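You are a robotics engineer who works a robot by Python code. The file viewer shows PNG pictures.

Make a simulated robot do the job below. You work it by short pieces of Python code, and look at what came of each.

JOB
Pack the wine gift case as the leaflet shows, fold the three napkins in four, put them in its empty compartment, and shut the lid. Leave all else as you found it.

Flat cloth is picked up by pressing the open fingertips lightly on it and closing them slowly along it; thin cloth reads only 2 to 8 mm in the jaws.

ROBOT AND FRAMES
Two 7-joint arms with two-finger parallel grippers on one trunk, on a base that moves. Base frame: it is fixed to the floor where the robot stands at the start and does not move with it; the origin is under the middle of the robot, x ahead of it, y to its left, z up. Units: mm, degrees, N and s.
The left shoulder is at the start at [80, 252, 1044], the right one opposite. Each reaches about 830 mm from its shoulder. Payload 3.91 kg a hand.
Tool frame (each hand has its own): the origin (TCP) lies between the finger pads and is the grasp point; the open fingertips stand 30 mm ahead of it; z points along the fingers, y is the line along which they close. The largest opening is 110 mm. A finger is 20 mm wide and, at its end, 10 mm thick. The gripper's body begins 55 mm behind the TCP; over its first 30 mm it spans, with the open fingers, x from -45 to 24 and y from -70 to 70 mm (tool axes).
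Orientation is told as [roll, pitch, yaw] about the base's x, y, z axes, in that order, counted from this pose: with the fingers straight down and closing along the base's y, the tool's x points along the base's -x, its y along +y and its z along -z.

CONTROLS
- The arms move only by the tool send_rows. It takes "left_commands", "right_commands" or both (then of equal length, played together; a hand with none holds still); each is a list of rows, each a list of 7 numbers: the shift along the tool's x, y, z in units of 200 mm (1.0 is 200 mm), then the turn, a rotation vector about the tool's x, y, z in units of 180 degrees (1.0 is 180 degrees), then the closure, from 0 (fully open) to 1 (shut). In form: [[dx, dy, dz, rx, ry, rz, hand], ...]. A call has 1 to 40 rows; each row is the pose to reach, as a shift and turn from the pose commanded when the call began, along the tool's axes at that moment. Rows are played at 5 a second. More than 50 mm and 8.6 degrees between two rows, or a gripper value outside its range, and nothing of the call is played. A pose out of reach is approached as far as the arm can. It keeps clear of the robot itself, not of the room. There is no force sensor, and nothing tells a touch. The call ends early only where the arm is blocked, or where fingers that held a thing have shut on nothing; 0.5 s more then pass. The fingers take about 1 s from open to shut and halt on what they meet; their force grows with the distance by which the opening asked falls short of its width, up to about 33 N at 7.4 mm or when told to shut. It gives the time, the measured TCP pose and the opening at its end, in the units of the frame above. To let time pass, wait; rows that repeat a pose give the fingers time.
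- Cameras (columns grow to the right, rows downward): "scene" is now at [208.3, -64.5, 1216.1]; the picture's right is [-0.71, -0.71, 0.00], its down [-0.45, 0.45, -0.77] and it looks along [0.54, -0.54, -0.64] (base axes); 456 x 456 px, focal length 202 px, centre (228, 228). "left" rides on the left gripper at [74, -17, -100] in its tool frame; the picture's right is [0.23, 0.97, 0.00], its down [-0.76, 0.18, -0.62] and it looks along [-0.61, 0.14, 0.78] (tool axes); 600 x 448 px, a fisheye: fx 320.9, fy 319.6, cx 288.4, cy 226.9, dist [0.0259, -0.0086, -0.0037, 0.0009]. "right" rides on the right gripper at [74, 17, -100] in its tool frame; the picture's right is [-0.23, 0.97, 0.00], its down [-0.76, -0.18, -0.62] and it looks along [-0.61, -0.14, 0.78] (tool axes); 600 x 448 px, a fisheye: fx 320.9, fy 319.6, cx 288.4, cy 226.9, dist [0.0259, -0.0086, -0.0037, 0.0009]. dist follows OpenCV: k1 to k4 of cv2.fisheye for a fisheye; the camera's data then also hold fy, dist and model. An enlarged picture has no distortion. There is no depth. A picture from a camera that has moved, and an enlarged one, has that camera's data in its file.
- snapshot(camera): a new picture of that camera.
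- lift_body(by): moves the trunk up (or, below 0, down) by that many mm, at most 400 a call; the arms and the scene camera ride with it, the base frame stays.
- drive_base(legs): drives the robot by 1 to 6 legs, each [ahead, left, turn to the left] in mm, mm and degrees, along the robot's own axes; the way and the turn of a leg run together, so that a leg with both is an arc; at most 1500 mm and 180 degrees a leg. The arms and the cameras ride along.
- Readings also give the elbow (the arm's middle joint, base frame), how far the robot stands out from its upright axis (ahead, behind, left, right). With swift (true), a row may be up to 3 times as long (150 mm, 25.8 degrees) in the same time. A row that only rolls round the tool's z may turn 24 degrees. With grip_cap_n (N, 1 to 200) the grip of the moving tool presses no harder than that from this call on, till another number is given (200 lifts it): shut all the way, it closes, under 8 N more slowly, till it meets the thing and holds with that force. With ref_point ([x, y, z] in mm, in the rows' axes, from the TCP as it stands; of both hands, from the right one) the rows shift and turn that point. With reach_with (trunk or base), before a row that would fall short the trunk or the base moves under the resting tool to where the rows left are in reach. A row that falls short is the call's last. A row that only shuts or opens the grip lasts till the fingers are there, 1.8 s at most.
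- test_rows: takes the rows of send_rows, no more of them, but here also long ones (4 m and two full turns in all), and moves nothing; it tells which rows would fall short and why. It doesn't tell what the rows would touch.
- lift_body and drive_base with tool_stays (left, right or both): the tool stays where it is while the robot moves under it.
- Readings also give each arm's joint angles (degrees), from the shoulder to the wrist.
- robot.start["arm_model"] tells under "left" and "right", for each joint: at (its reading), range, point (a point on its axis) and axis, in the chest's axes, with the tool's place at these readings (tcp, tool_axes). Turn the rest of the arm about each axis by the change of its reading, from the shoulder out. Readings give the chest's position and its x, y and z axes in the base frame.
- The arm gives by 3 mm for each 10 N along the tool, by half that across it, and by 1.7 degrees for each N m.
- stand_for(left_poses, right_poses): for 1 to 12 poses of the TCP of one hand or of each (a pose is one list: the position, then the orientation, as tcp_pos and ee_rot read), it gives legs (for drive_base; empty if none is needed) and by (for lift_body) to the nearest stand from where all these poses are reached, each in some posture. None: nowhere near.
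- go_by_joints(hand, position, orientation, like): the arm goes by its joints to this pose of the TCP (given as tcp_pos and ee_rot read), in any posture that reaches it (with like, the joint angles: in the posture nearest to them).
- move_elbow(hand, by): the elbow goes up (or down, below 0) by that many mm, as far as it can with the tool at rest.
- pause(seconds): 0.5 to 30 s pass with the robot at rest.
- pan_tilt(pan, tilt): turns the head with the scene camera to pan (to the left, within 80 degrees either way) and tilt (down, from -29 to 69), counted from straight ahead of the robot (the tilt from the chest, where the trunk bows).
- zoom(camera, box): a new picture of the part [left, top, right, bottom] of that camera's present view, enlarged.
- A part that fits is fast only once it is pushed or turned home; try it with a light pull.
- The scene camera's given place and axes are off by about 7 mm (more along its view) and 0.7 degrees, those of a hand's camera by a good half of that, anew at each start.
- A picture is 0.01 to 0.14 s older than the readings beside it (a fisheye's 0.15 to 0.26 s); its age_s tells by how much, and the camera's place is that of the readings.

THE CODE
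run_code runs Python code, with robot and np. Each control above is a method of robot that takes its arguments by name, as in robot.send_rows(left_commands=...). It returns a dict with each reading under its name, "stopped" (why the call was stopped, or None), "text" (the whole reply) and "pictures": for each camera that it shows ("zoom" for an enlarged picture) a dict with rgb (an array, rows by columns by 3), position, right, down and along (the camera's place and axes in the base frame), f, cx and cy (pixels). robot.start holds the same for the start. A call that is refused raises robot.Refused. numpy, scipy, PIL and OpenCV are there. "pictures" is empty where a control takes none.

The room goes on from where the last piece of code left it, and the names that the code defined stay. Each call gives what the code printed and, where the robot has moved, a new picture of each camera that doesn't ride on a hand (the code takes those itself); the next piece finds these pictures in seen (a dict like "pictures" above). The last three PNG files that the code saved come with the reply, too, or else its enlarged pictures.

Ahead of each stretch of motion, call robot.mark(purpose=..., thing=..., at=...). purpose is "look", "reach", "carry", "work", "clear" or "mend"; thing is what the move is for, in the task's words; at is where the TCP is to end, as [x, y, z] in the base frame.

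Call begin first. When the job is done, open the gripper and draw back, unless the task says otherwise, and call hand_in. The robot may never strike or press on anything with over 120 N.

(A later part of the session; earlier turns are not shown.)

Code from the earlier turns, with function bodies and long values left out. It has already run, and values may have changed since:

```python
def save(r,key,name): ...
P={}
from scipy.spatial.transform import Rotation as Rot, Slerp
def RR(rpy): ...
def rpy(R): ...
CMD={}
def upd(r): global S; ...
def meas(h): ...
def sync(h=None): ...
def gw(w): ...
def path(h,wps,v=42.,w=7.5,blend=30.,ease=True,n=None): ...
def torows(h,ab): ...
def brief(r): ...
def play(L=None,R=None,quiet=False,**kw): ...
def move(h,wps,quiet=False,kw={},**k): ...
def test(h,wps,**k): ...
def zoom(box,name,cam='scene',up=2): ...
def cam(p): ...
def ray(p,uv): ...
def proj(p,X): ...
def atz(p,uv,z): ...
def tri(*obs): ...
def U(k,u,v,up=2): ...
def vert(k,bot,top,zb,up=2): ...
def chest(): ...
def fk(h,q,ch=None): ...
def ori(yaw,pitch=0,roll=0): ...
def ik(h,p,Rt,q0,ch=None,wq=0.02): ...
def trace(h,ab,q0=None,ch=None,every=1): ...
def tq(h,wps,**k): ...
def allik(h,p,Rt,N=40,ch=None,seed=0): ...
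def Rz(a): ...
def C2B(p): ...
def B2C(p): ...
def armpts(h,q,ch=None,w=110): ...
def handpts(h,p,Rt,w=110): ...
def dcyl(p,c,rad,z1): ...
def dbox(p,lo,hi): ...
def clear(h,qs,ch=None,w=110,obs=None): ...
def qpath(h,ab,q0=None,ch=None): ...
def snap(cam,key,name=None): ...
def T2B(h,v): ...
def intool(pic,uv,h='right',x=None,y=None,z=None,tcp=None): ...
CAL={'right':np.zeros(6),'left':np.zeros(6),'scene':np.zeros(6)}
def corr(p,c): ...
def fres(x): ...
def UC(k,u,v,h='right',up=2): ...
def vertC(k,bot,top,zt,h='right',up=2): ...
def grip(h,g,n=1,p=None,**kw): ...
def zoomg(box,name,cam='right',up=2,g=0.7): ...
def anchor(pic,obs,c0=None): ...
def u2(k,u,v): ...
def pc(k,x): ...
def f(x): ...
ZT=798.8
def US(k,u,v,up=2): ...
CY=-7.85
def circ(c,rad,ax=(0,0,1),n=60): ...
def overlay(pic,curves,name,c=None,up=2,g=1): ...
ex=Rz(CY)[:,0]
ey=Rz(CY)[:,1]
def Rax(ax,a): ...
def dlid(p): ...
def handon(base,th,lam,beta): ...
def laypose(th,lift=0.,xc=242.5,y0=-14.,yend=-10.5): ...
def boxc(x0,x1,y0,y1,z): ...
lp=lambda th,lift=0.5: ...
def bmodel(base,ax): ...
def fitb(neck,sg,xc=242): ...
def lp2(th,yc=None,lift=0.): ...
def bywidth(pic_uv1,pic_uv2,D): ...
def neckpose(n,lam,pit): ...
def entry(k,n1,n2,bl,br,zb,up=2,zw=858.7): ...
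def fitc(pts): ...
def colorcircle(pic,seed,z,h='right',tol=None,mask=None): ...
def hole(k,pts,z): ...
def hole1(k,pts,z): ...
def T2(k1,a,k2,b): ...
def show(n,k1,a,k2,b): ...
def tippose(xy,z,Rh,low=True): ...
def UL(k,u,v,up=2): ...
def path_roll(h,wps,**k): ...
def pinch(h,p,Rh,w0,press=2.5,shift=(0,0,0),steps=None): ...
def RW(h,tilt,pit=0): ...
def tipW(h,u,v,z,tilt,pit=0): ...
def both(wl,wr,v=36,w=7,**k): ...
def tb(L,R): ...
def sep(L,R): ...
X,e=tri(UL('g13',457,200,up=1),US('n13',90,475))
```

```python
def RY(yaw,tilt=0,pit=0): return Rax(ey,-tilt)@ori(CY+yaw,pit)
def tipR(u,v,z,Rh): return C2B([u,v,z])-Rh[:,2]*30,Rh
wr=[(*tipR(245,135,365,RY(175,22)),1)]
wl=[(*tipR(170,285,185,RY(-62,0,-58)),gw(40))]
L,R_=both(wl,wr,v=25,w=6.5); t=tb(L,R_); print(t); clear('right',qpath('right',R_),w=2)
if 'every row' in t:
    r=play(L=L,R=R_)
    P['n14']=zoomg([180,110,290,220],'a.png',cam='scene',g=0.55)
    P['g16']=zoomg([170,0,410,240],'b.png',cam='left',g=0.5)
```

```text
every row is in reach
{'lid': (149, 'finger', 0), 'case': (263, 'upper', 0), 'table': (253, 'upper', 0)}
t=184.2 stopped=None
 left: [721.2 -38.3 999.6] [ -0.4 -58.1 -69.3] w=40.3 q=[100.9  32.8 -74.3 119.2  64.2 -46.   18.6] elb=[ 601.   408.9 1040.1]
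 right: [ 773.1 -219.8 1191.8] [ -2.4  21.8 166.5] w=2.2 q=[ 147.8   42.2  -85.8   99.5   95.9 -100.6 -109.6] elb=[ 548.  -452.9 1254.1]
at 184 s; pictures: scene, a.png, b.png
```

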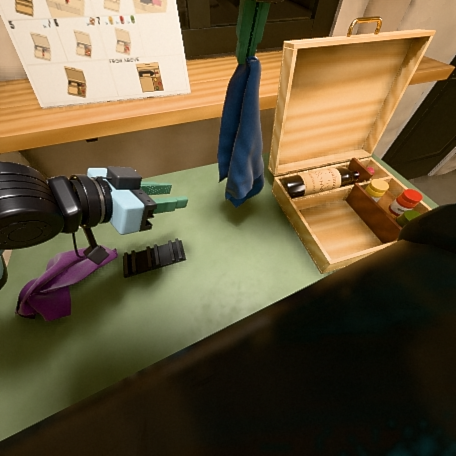

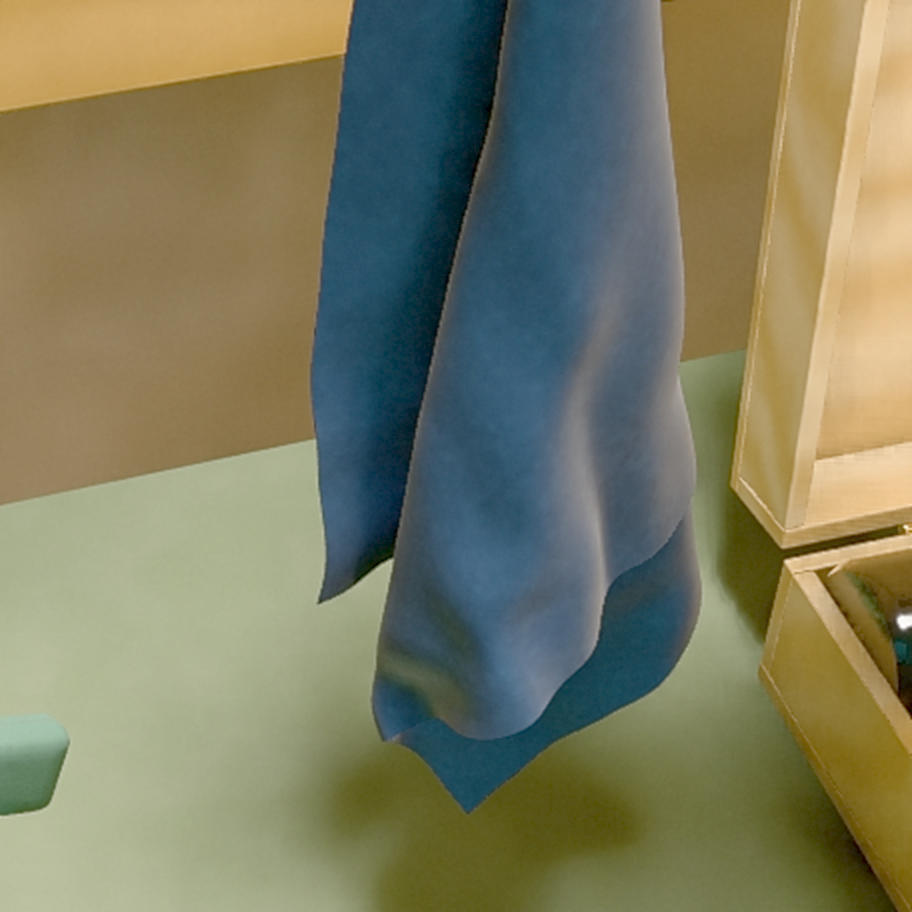

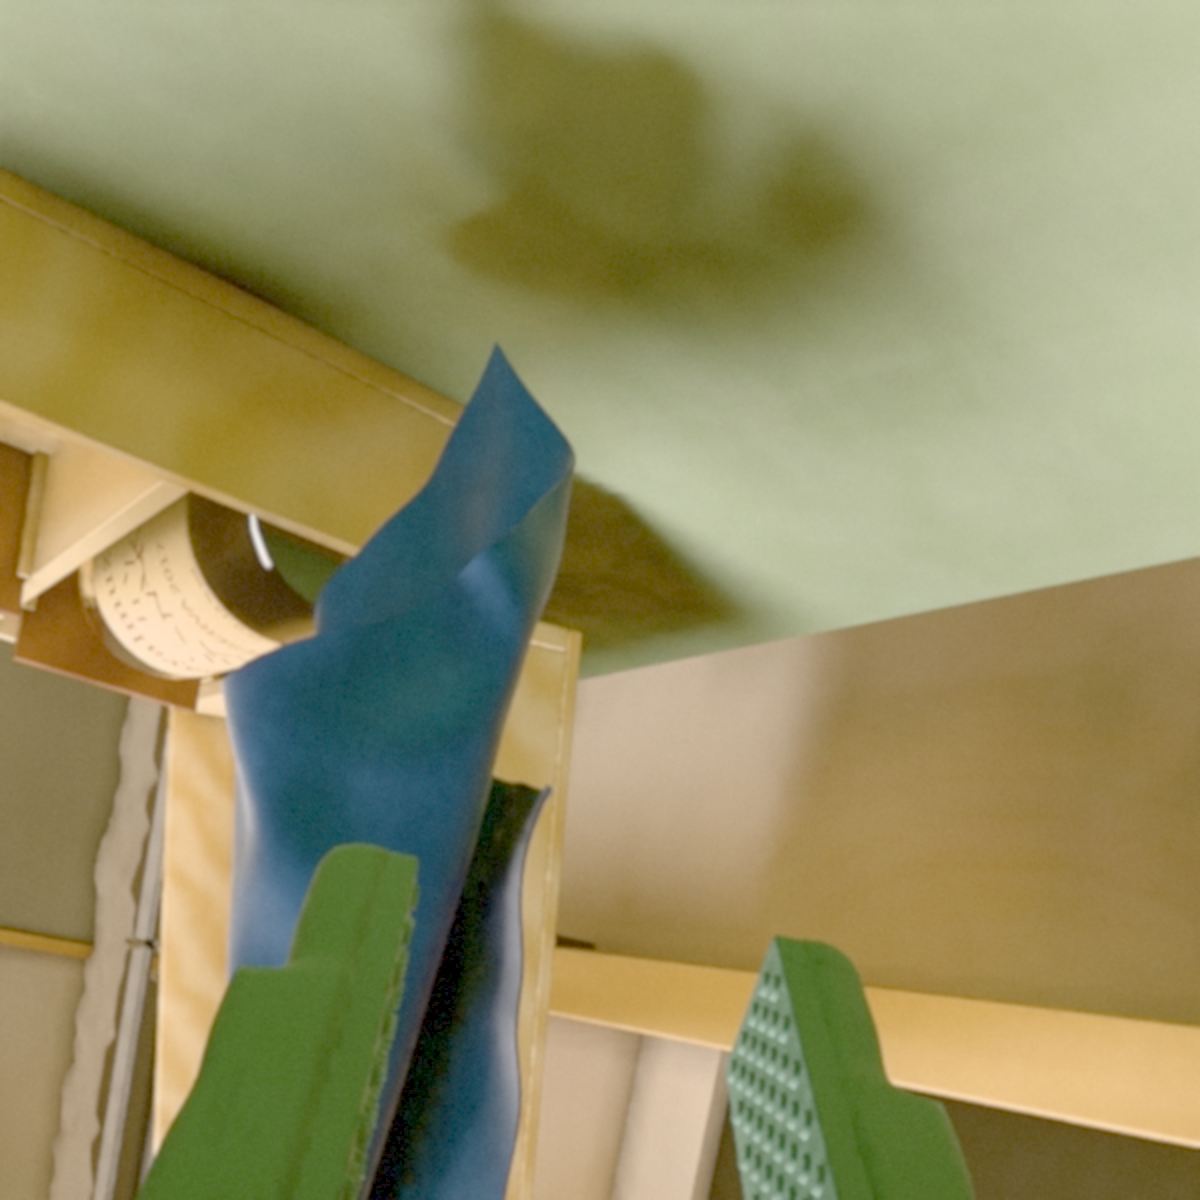

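```python
def epi(a,pic,curve):
    """point seen at a=(pic,uv) lies on polyline curve in pic (2x coords): best match"""
    cs=np.array(curve,float); best=None
    for i in range(len(cs)-1):
        for t in np.linspace(0,1,25):
            uv=cs[i]*(1-t)+cs[i+1]*t; X,e=tri(a,(pic,tuple(uv/2)))
            if best is None or e.sum()<best[1]: best=(X,e.sum(),uv)
    return best
qL=corr(P['g16'],CAL['left'])
X,e=tri(US('n14',317,604),UL('g16',551,787)); print('corner',B2C(X),e); cbr=X
edge=[(551,787),(530,840),(521,920),(518,1000),(520,1100),(510,1200)]
for uv in[(324,560),(317,470),(311,380)]: b=epi(US('n14',*uv),qL,edge); print('edge',B2C(b[0]),b[1:])
b=epi(US('n14',390,560),qL,[(551,787),(520,784),(492,778)]); print('low edge',B2C(b[0]),b[1:])
fold=[(573,460),(560,570),(530,650),(492,778),(450,920),(410,1060),(370,1200)]
for uv in[(384,740),(378,660),(392,565),(412,450),(435,340)]: b=epi(US('n14',*uv),qL,fold); print('fold',B2C(b[0]),b[1:])
print(B2C(qL['position']),B2C(P['n14']['position']))
```

```text
corner [222.3 190.7 148.7] [2.9 2.9]
edge [218.7 190.3 170.3] (np.float64(0.18566454140903949), array([522.9, 903.3]))
edge [223.4 190.1 195.8] (np.float64(0.2415348998523264), array([ 518.7, 1033.3]))
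edge [228.4 189.2 218.3] (np.float64(0.19253738355335037), array([ 515.8, 1141.7]))
low edge [238.5 164.6 143.9] (np.float64(6.5389690921386325), array([551., 787.]))
fold [222.3 173.2  92.8] (np.float64(0.198938249200258), array([564.9, 528.8]))
fold [215.4 176.9 133.8] (np.float64(0.24465335402770383), array([509.4, 719.3]))
fold [212.9 173.4 169.4] (np.float64(0.24846044672767548), array([458.8, 890.4]))
fold [211.2 168.7 206.1] (np.float64(0.35637588062839964), array([ 410., 1060.]))
fold [210.9 163.3 235.5] (np.float64(0.0035875911004432963), array([ 373.3, 1188.3]))
[ 85.8 410.6 188.8] [-121.3  274.8  476.2]
at 184 s; pictures: none, as the robot has not moved
```

```python
d_=np.array([0.53,-0.85,0]); n_=np.array([0.85,0.53,0])
Rl=RY(-58,0,-60); tgt=np.array([221,190,165])+d_*20+n_*11
pin,_=tipR(*tgt,Rl); ppre=pin-Rl[:,2]*42
robot.mark(purpose='reach',thing='blue napkin, hanging corner',at=list(pin))
r=move('left',[(ppre,Rl,gw(30))],v=22)
P['n15']=zoomg([170,120,270,220],'a.png',cam='scene',g=0.55)
P['g17']=zoomg([200,70,380,250],'b.png',cam='left',g=0.5)
```

```text
t=186.4 stopped=None
 left: [ 760.5 -120.1  999.9] [ -0.2 -60.  -65.8] w=29.3 q=[101.3  17.7 -75.2 104.9  55.4 -46.1  24.1] elb=[ 631.   325.9 1033. ]
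 right: [ 773.1 -219.4 1191.9] [ -1.9  21.7 167. ] w=2.2 q=[ 147.9   42.   -85.8   99.3   95.9 -100.9 -110.1] elb=[ 549.  -452.  1253.8]
at 187 s; pictures: scene, a.png, b.png
```

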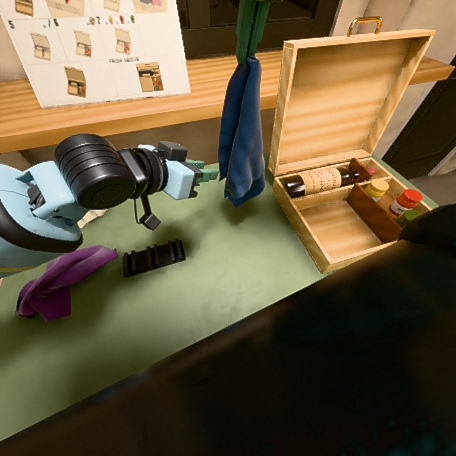

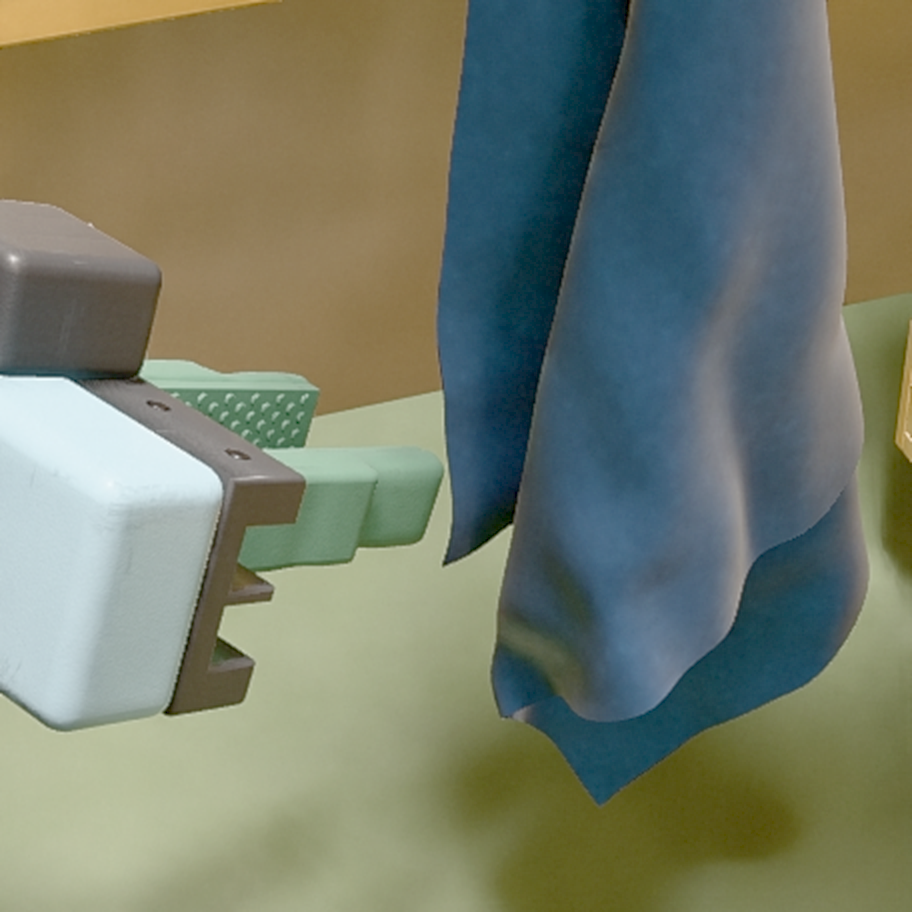

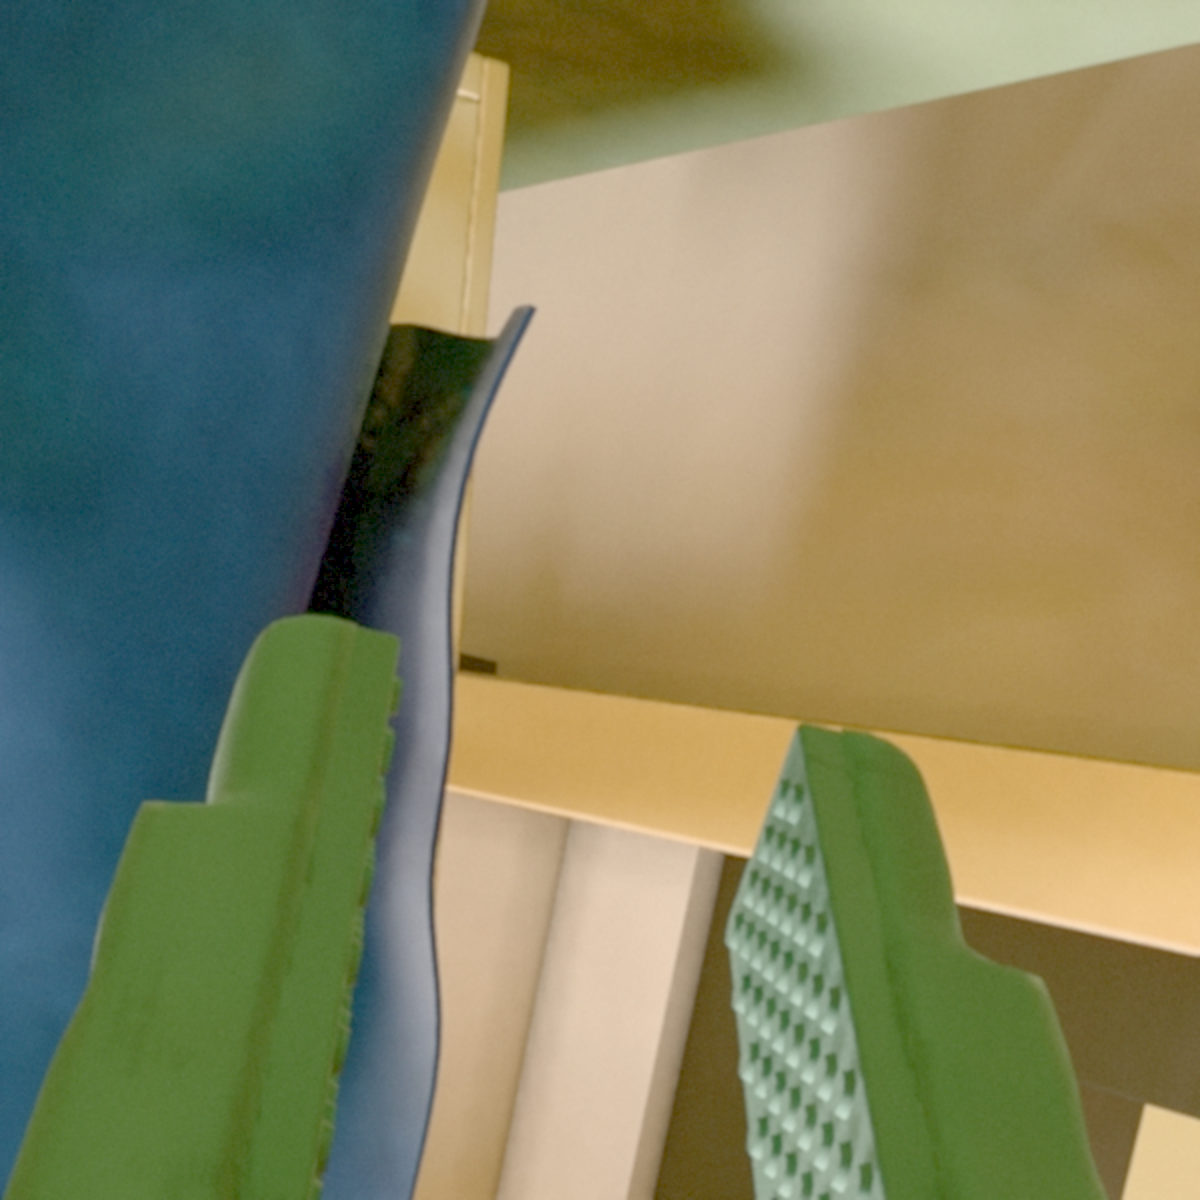

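```python
X,e=tri(US('n15',443,567),UL('g17',535,307)); p,Rt=meas('left'); print(B2C(X),e,Rt.T@(X-p), Rt.T@(X-pin))
pin2=pin-Rl[:,1]*1.0
ab=path('left',[(pin2,Rl,gw(30))],v=14)+[(pin2-Rl[:,1]*4,Rl,gw(16)),(pin2-Rl[:,1]*7,Rl,1),(pin2-Rl[:,1]*7,Rl,1)]
r=play(L=ab)
P['n16']=zoomg([170,120,270,220],'a.png',cam='scene',g=0.55)
P['g18']=zoomg([200,70,380,250],'b.png',cam='left',up=1,g=0.5)
```

```text
[226.6 189.4 147.5] [2. 2.] [23.7 -6.5 66.2] [23.4 -6.5 24.5]
t=188.5 stopped=None
 left: [ 767.8 -156.6  978.6] [ -0.1 -60.  -65.9] w=1.7 q=[ 99.6  11.5 -76.6  98.   52.4 -44.5  23.4] elb=[ 632.9  289.9 1021. ]
 right: [ 773.  -219.5 1191.9] [ -2.1  21.8 166.8] w=2.2 q=[ 147.9   42.1  -85.8   99.4   95.9 -100.8 -109.9] elb=[ 549.  -452.  1253.8]
at 189 s; pictures: scene, a.png, b.png
```

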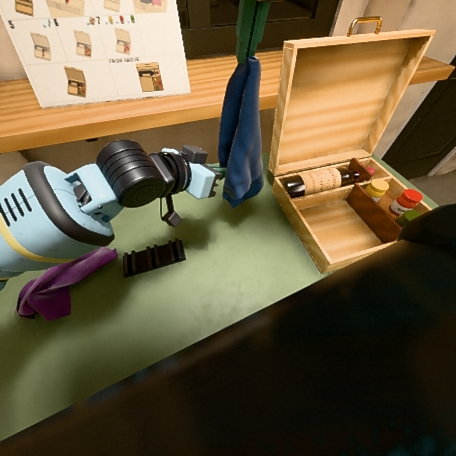

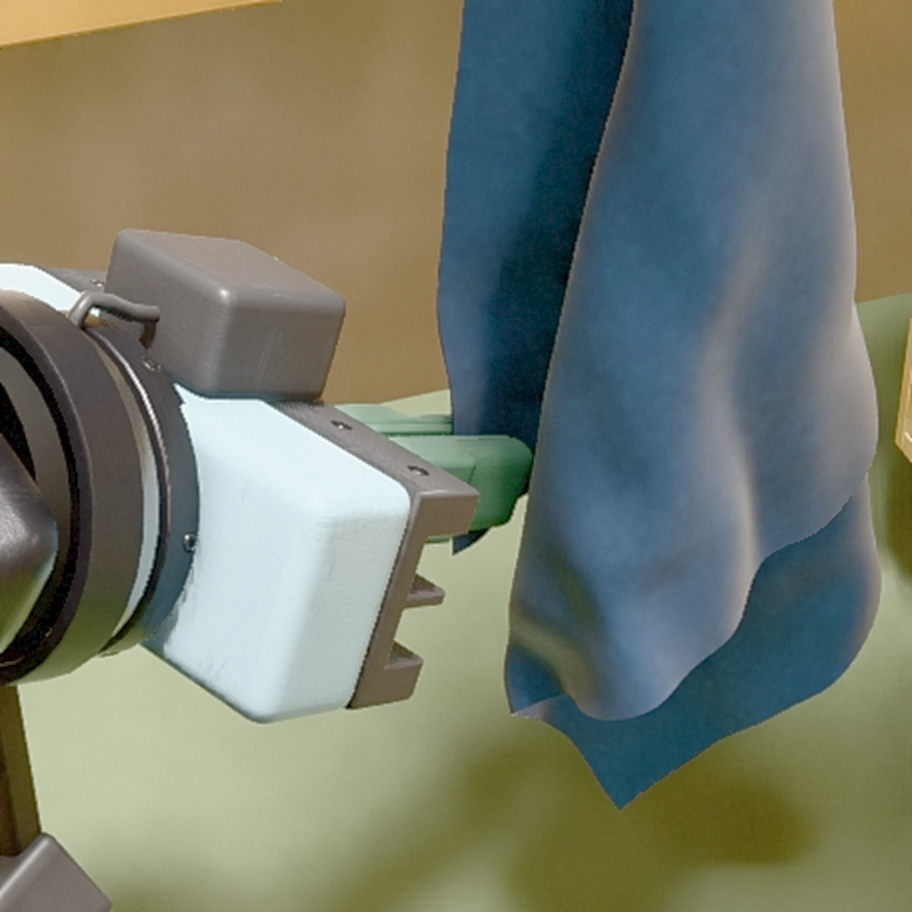

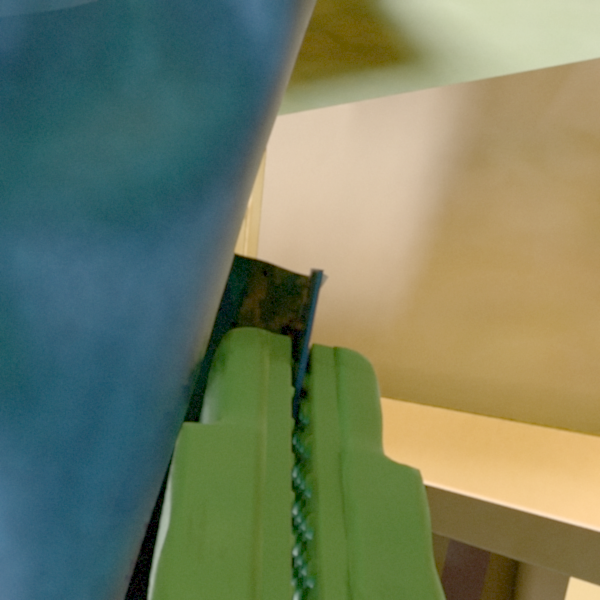

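```python
def tipnow(h): return B2C(CMD[h]['p']+CMD[h]['R'][:,2]*30)
a0,b0_=tipnow('left'),tipnow('right'); print(a0,b0_,np.linalg.norm(a0-b0_))
wl=[(*tipR(238,235,195,RY(-72,8,-45)),1),(*tipR(238,268,245,RY(-84,16,-28)),1),(*tipR(238,270,285,RY(-90,22,-15)),1)]
wr=[(*tipR(243,112,345,RY(195,22)),1),(*tipR(240,82,312,RY(215,22)),1),(*tipR(238,70,285,RY(226,22)),1)]
def sync_paths(wl,wr,n):
    out=[]
    for h,ws in(('left',wl),('right',wr)):
        c=CMD[h]; pts=[(c['p'],c['R'],c['g'])]+list(ws); k=np.arange(len(pts))
        from scipy.interpolate import PchipInterpolator as PI
        f=PI(k,np.array([q[0] for q in pts])); sl=Slerp(k,Rot.from_matrix([q[1] for q in pts]))
        wt=np.ones(n); wt[0]=0.5; wt[-1]=0.35; wt[-2]=0.7; ss=np.minimum(np.cumsum(wt)/wt.sum()*k[-1],k[-1])
        out.append([(f(s),sl(s).as_matrix(),float(np.interp(s,k,[q[2] for q in pts]))) for s in ss])
    return out
L,R_=sync_paths(wl,wr,13); t=tb(L,R_); print(sep(L,R_),t)
if 'every row' in t:
    robot.mark(purpose='work',thing='blue napkin, spread out',at=list(wr[-1][0]))
    r=play(L=L,R=R_)
    P['n17']=zoomg([130,60,330,260],'a.png',cam='scene',g=0.55)
    P['g19']=zoomg([150,0,450,300],'b.png',cam='left',up=1,g=0.55)
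    P['g20']=zoomg([150,0,450,300],'c.png',cam='right',up=1,g=0.55)
```

```text
[234.2 174.6 165. ] [245. 135. 365.] 204.16856549187358
[202. 199. 197. 195. 193. 194. 196. 198. 198. 199. 200. 200. 200.] every row is in reach
t=193.5 stopped=None
 left: [ 785.2  -79.1 1110.3] [  22.7  -13.8 -103.8] w=1.7 q=[133.1   7.5 -81.   83.9  88.6 -80.4 -22.4] elb=[ 637.9  267.1 1209.2]
 right: [ 757.3 -281.  1112.3] [  15.9   15.2 -139.5] w=2.7 q=[ 141.4   56.1  -88.2  112.3   90.4  -94.5 -162.7] elb=[ 510.9 -511.1 1203. ]
at 195 s; pictures: scene, a.png, b.png, c.png
```

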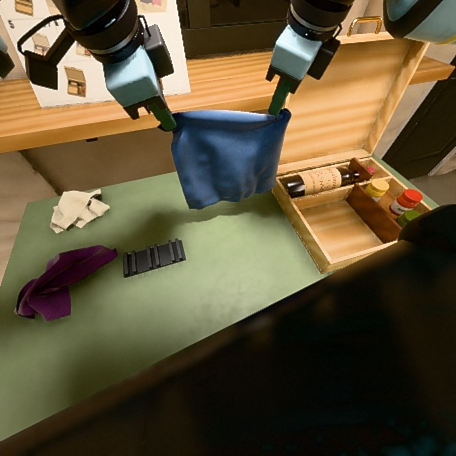

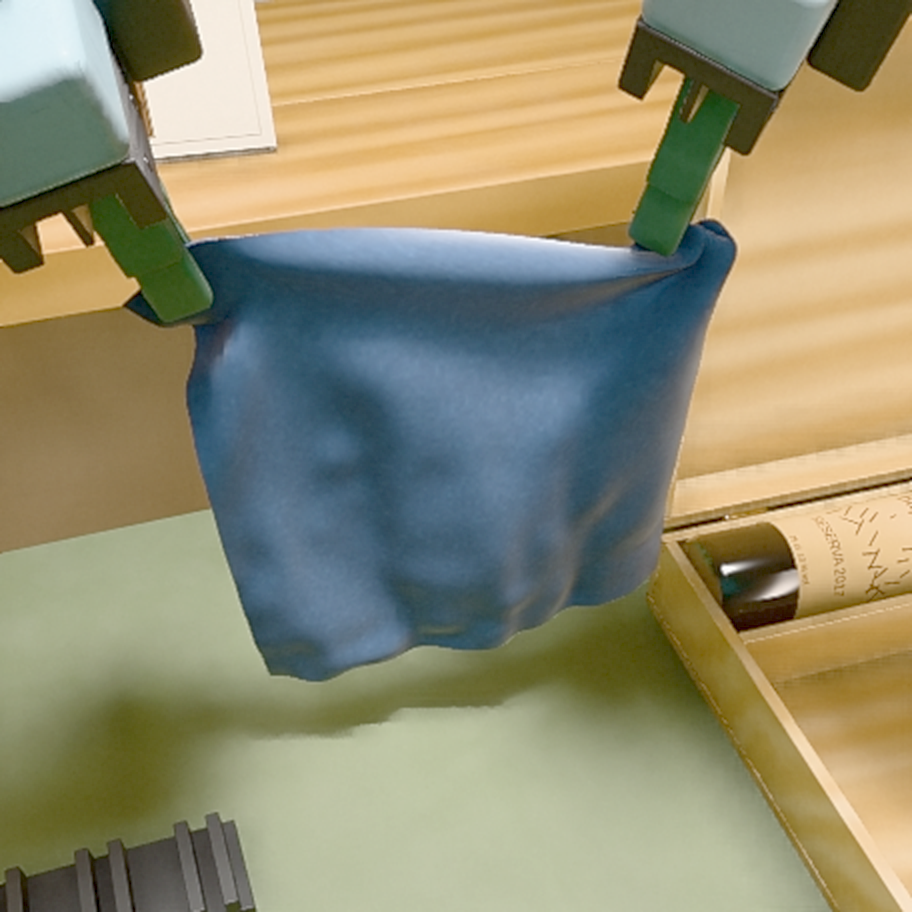

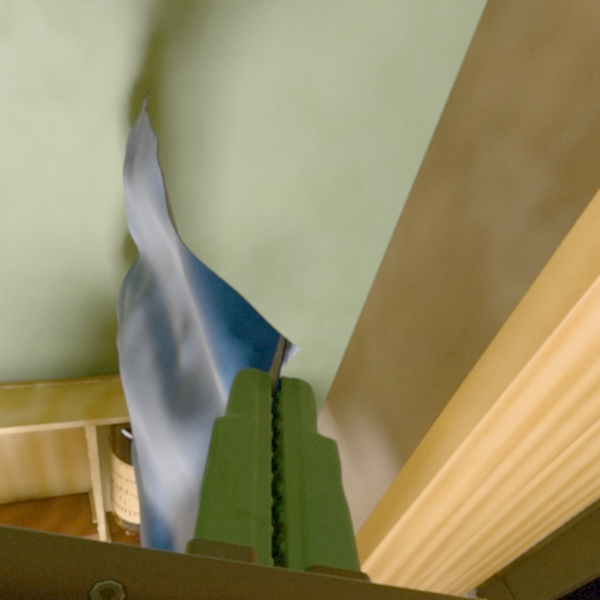

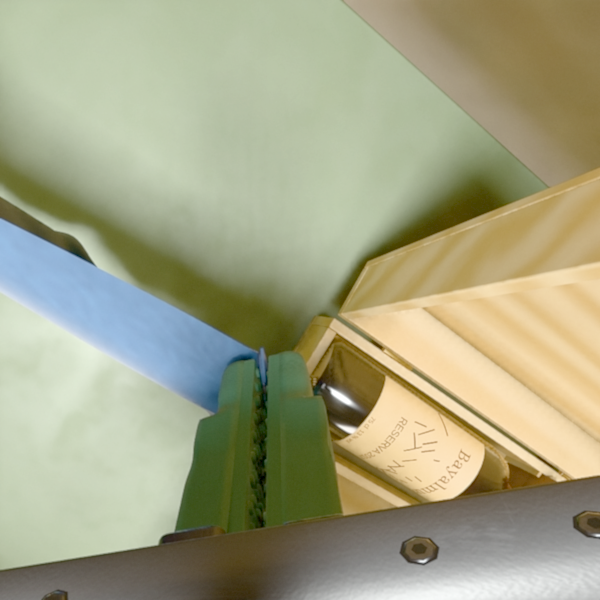

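```python
X,e=tri(US('n17',269,673),UL('g19',146,97,up=1)); print('bottom left',B2C(X),e)
def atu(pu,u):
    o,d=ray(*pu); o=B2C(o); d=d@Rz(CY); return o+d*(u-o[0])/d[0]
for uv in[(655,585),(600,603),(500,648),(320,681),(736,255),(712,310),(187,400),(124,305)]: print(uv,atu(US('n17',*uv),242))
UE=165
RLf=lambda tilt:RY(-90,tilt,-15); RRf=lambda tilt:RY(226,tilt)
VL,VR=277,78
prof=[(175,245,20),(178,212,18),(215,175,15),(265,128,15),(305,92,18)]
back=[(270,80,28),(220,52,35),(UE+22,16,36)]
wl=[(*tipR(u,VL,z,RLf(t)),1) for u,z,t in prof+back]; wr=[(*tipR(u,VR,z,RRf(t)),1) for u,z,t in prof+back]
L,R_=sync_paths(wl,wr,26); print(tb(L,R_)); clear('right',qpath('right',R_),w=2); clear('left',qpath('left',L),w=2)
```

```text
bottom left [241.3 269.7  70.4] [1.6 1.6]
(655, 585) [242.   30.2  72.2]
(600, 603) [242.   65.6  67.2]
(500, 648) [242.  128.8  47.2]
(320, 681) [242.  240.7  54.4]
(736, 255) [242.   30.9 267.6]
(712, 310) [242.   36.4 244. ]
(187, 400) [242.  275.2 243.8]
(124, 305) [242.  289.  285.7]
every row is in reach
{'lid': (15, 'body', 15), 'case': (30, 'body', 25), 'table': (10, 'finger', 25)}
{'lid': (256, 'body', 17), 'case': (256, 'body', 25), 'table': (8, 'finger', 25)}
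at 195 s; pictures: scene
```

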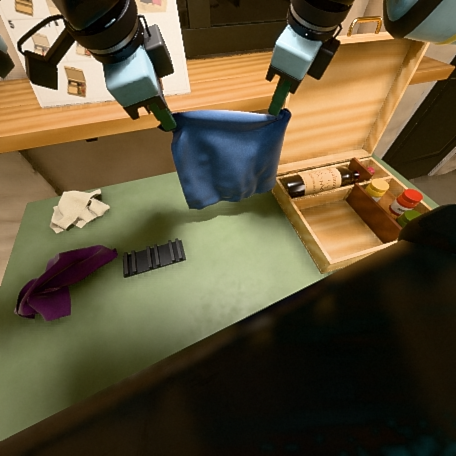

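```python
VL,VR=287,88
prof=[(185,250,20),(178,215,18),(210,180,15),(258,135,15),(295,100,18)]
wl=[(*tipR(u,VL,z,RLf(t)),1) for u,z,t in prof]; wr=[(*tipR(u,VR,z,RRf(t)),1) for u,z,t in prof]
L,R_=sync_paths(wl,wr,16)
robot.mark(purpose='work',thing='blue napkin, first fold',at=list(wr[-1][0]))
r=play(L=L,R=R_)
P['n18']=zoomg([150,130,320,300],'a.png',cam='scene',g=0.7)
P['g21']=zoomg([0,0,450,300],'b.png',cam='left',up=1,g=0.6)
```

```text
t=198.4 stopped=None
 left: [845.8 -70.4 927. ] [  18.5  -14.  -102.6] w=1.7 q=[115.6   5.9 -89.7  73.2  79.8 -67.5 -31.5] elb=[ 649.8  257.  1107. ]
 right: [ 818.3 -270.8  927.7] [  12.6   12.5 -140.2] w=2.5 q=[ 122.3   50.6  -97.8  103.3   76.1  -76.  -163.3] elb=[ 551.2 -490.  1135.2]
at 198 s; pictures: scene, a.png, b.png
```

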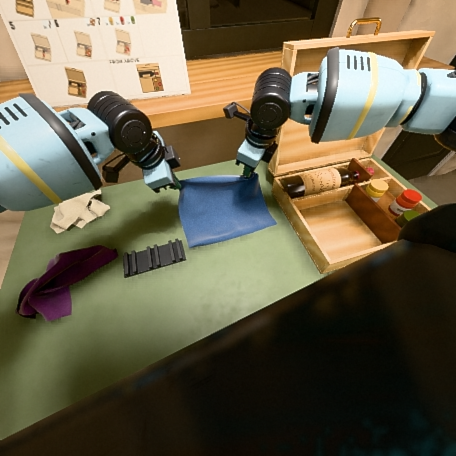

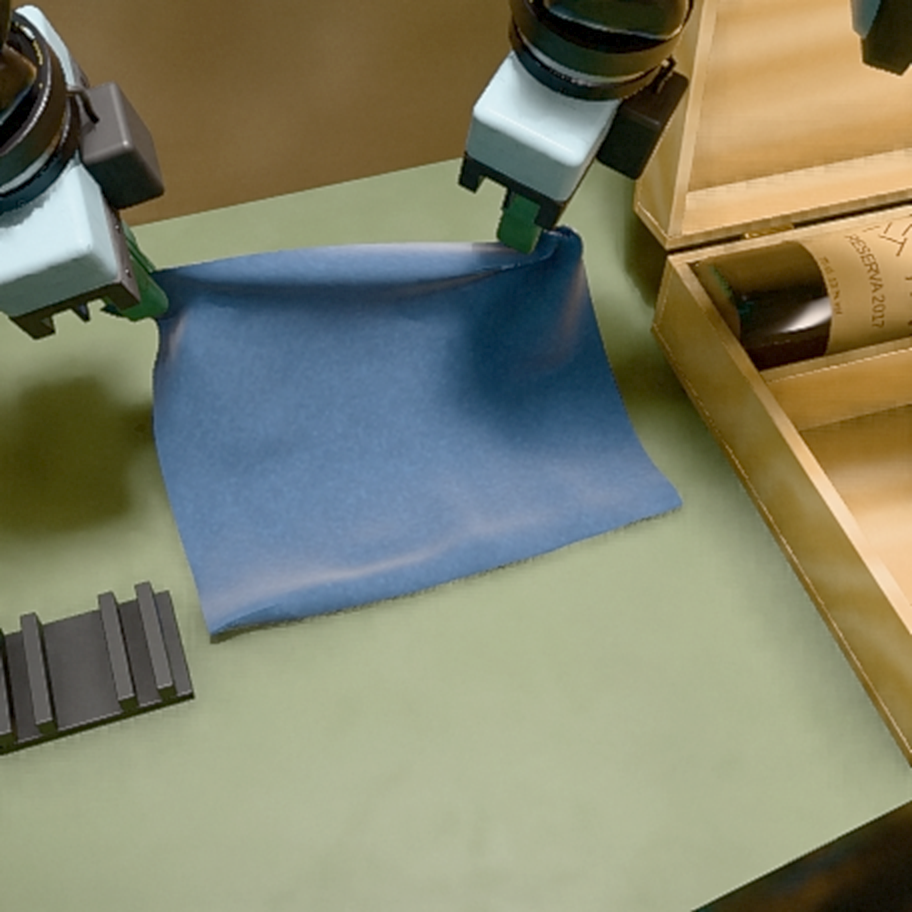

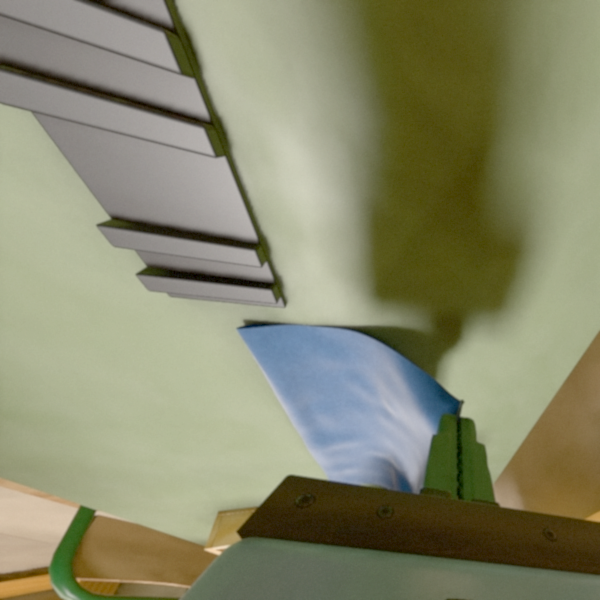

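```python
cl=B2C(atz(*US('n18',211,637),ZT+3)); cr=B2C(atz(*US('n18',682,506),ZT+2)); print(cl,cr,np.linalg.norm(cl-cr))
print([B2C(atz(*US('n18',*uv),ZT+2)) for uv in[(400,590),(550,550),(650,462),(185,535)]])
```

```text
[163.1 293.2   3. ] [169.3  37.4   2. ] 255.9198443453337
[array([162.7, 196.6,   2. ]), array([163.3, 115.1,   2. ]), array([202. ,  41.4,   2. ]), array([228.2, 294.9,   2. ])]
at 198 s; pictures: none, as the robot has not moved
```

```python
back=[(268,88,27,0.25),(222,60,34,0.7),(190,30,36,0.95),(180,16,36,1)]
wl=[(*tipR(u-1,287-16*s,z,RLf(t)),1) for u,z,t,s in back]; wr=[(*tipR(u+5,88-16*s,z,RRf(t)),1) for u,z,t,s in back]
L,R_=sync_paths(wl,wr,12); t=tb(L,R_); print(t); clear('right',qpath('right',R_),w=2)
if 'every row' in t:
    r=play(L=L,R=R_)
    P['n19']=zoomg([150,130,320,300],'a.png',cam='scene',g=0.7)
    P['g22']=zoomg([100,0,500,300],'b.png',cam='left',up=1,g=0.6)
    P['g23']=zoomg([100,0,500,300],'c.png',cam='right',up=1,g=0.6)
```

```text
every row is in reach
{'lid': (31, 'body', 0), 'case': (26, 'body', 11), 'table': (10, 'finger', 11)}
t=201.2 stopped=None
 left: [722.1 -68.7 838.7] [  36.7  -12.1 -107. ] w=1.7 q=[ 108.4   12.4 -103.6  109.    37.2  -66.5    8.1] elb=[ 642.   296.1 1055.9]
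 right: [ 698.6 -270.6  839.4] [  27.3   24.2 -135.5] w=2.5 q=[ 109.2   63.1 -107.9  135.5   30.8  -74.  -132.3] elb=[ 489.9 -536.1 1082.9]
at 201 s; pictures: scene, a.png, b.png, c.png
```

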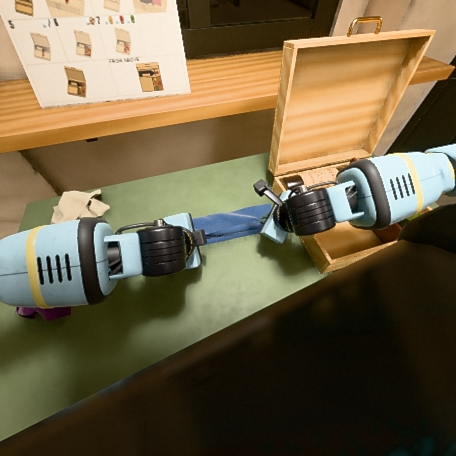

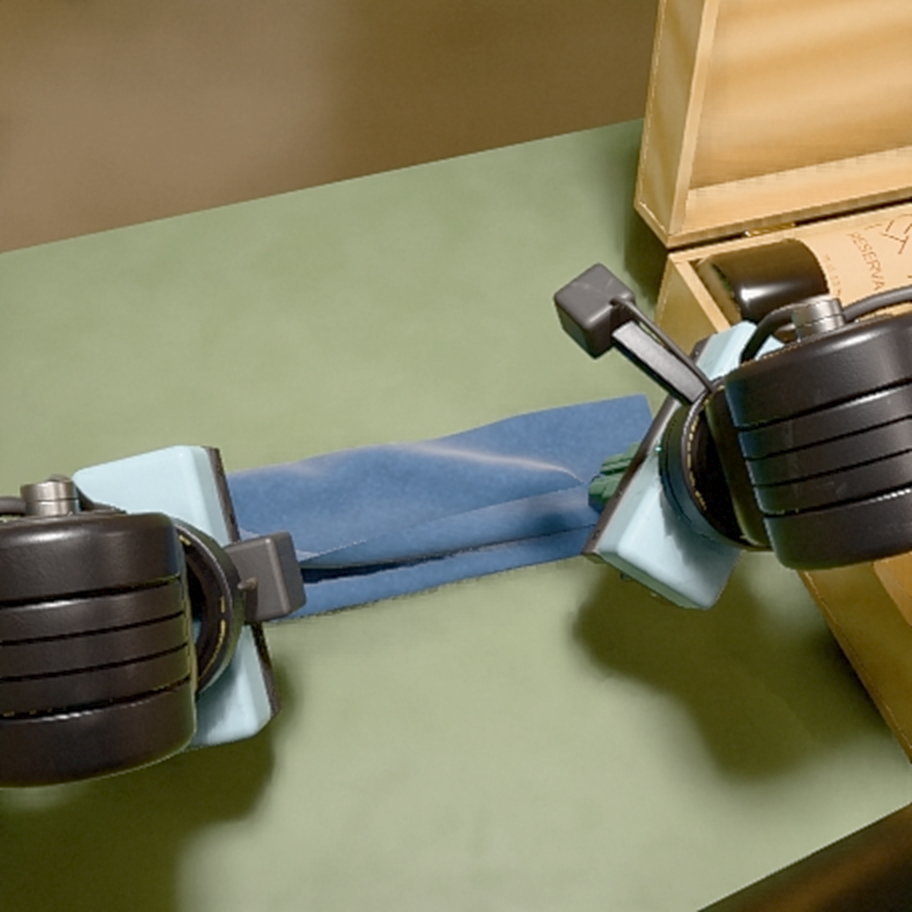

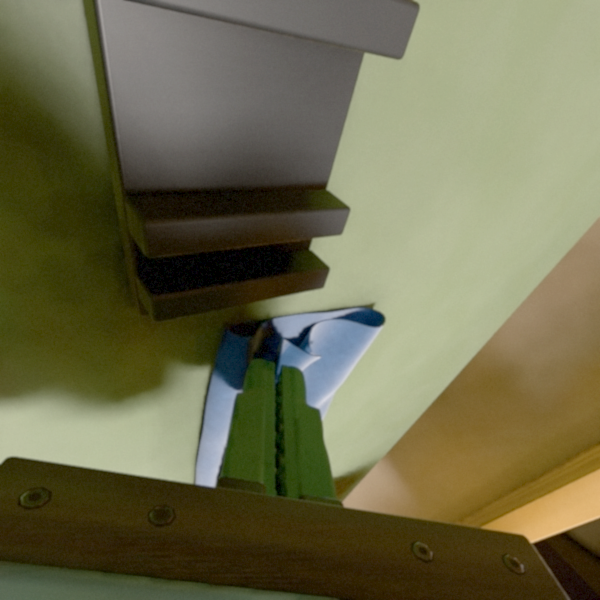

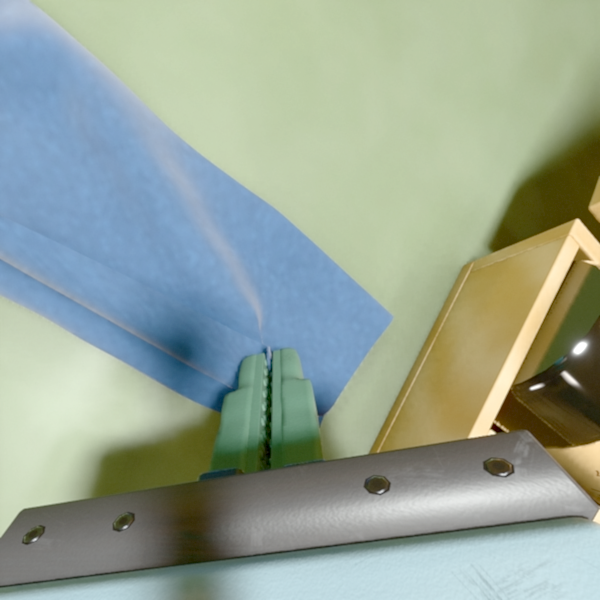

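```python
P['n20']=zoomg([195,190,275,270],'a.png',cam='scene',g=0.8)
P['g24']=zoomg([200,70,390,260],'b.png',cam='left',g=0.6)
for n,pts,z in[('low edge',[(300,613),(450,584),(585,553)],2),('border',[(305,575),(450,553),(595,528)],8),('top edge',[(303,555),(450,517),(585,485)],16),('fold',[(232,475),(450,436),(645,395)],10)]: print(n,[B2C(atz(*US('n19',*uv),ZT+z)) for uv in pts])
```

```text
low edge [array([163.8, 248.3,   2. ]), array([158.2, 171.7,   2. ]), array([155.8,  99.2,   2. ])]
border [array([181.1, 241.1,   8. ]), array([172.4, 167.2,   8. ]), array([165.3,  90.5,   8. ])]
top edge [array([187.7, 239.8,  16. ]), array([188.5, 162.2,  16. ]), array([187.5,  88.2,  16. ])]
fold [array([253. , 263.6,  10. ]), array([244.7, 143.8,  10. ]), array([241.2,  29.1,  10. ])]
at 201 s; pictures: a.png, b.png
```

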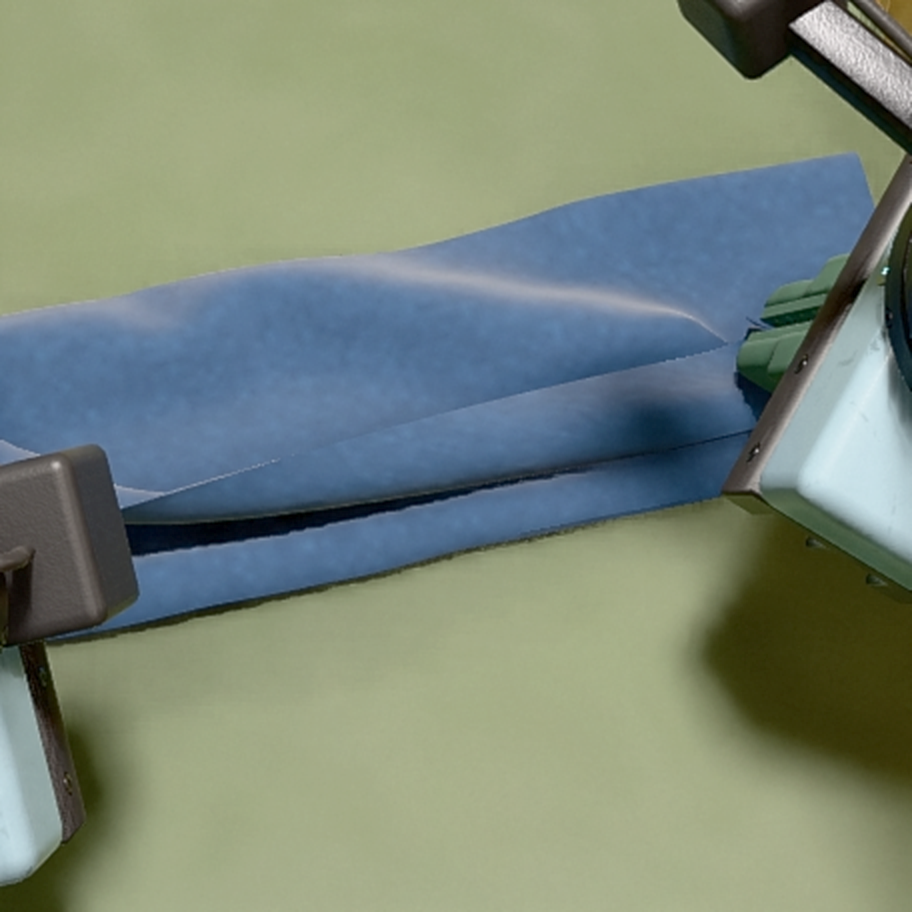

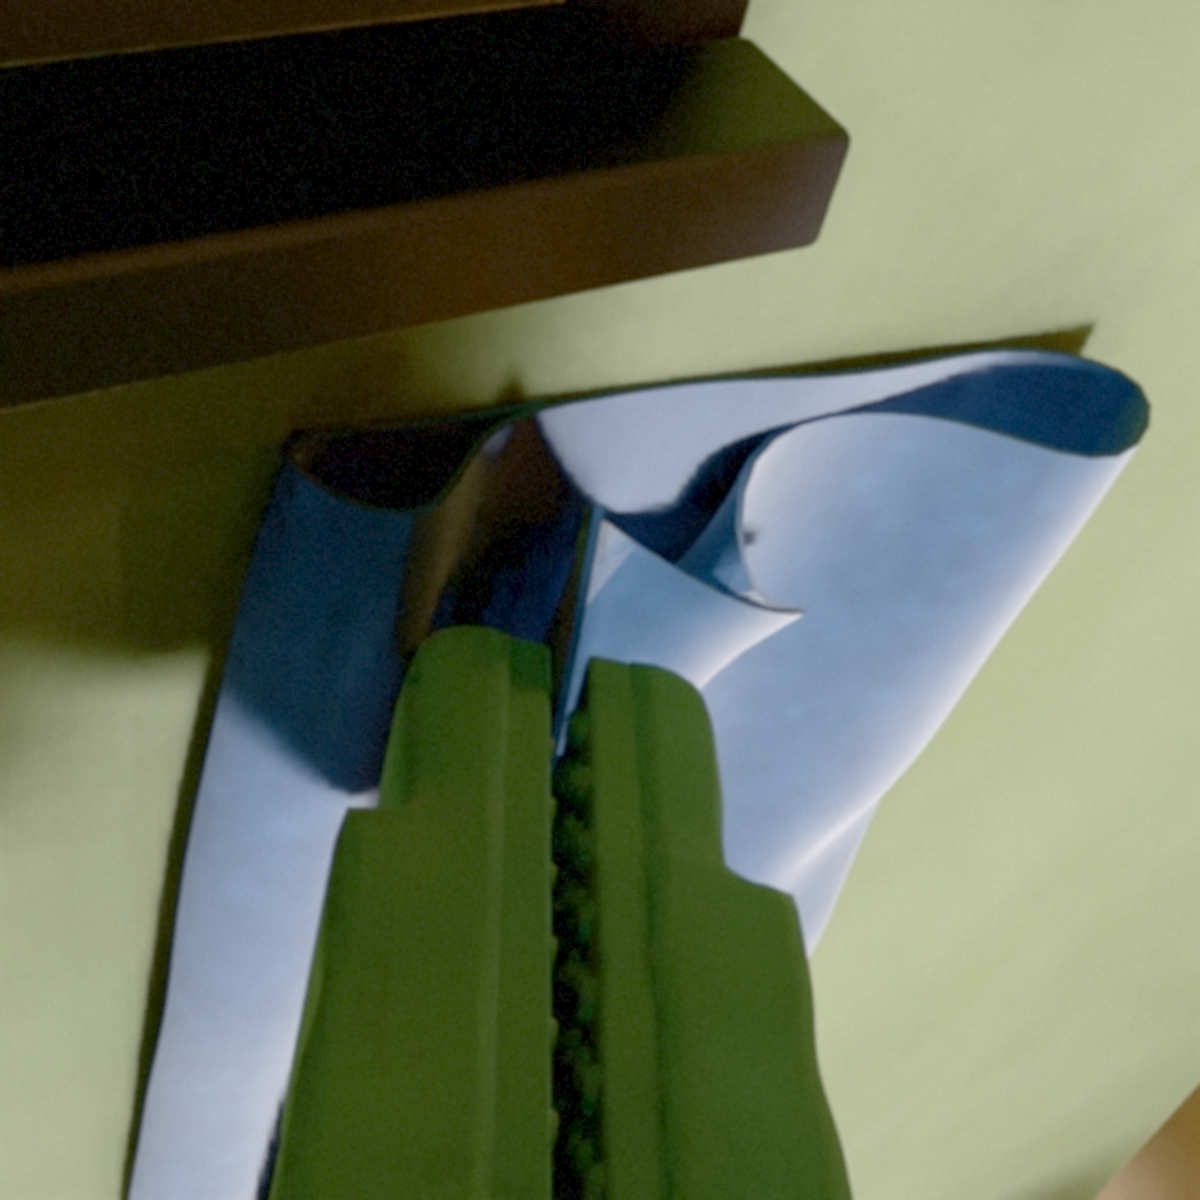

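```python
def RRy(yaw,tilt,lean=0): return Rax(ex,-lean)@RY(yaw,tilt)
print(RRy(180,0,20)[:,2])
VL,VR=291,92
upL=[(*tipR(190,280,90,RLf(28)),1),(*tipR(140,288,205,RLf(15)),1),(*tipR(68,VL,258,RLf(8)),1)]
upR=[(*tipR(192,81,90,RRf(28)),1),(*tipR(140,89,205,RRy(215,12)),1),(*tipR(68,VR,258,RRy(205,5)),1)]
lay=[(105,228),(152,188),(207,138),(275,75),(335,32)]
layL=[(*tipR(u,VL,z,RLf(t)),1) for (u,z),t in zip(lay,[8,10,14,20,25])]
layR=[(*tipR(u,VR,z,RRy(y,4,l)),1) for (u,z),y,l in zip(lay,[200,195,190,185,180],[0,4,10,16,20])]
L,R_=sync_paths(upL+layL,upR+layR,30); print(tb(L,R_)); clear('right',qpath('right',R_),w=2)
```

```text
[-0.  -0.3 -0.9]
every row is in reach
{'lid': (52, 'body', 25), 'case': (34, 'body', 0), 'table': (18, 'finger', 0)}
at 201 s; pictures: scene
```

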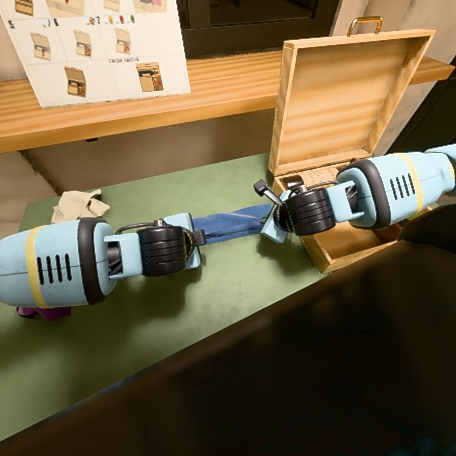

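```python
robot.mark(purpose='mend',thing='blue napkin, lower edge tucked under',at=list(layR[-1][0]))
L,R_=sync_paths(upL,upR,13)
r=play(L=L,R=R_)
P['n21']=zoomg([130,110,370,350],'a.png',cam='scene',g=0.6)
P['g25']=zoomg([100,0,500,300],'b.png',cam='left',up=1,g=0.6)
```

```text
t=204.3 stopped=None
 left: [ 627.1  -34.3 1086. ] [   8.5  -14.7 -100.3] w=1.7 q=[131.7  16.4 -76.6 113.5 100.5 -85.4   0.6] elb=[ 633.   318.9 1203.9]
 right: [ 600.4 -238.8 1086.4] [   1.9    4.8 -162.7] w=2.2 q=[ 143.8   59.7  -84.8  133.6  113.4  -99.5 -120.9] elb=[ 491.1 -523.9 1206.9]
at 205 s; pictures: scene, a.png, b.png
```

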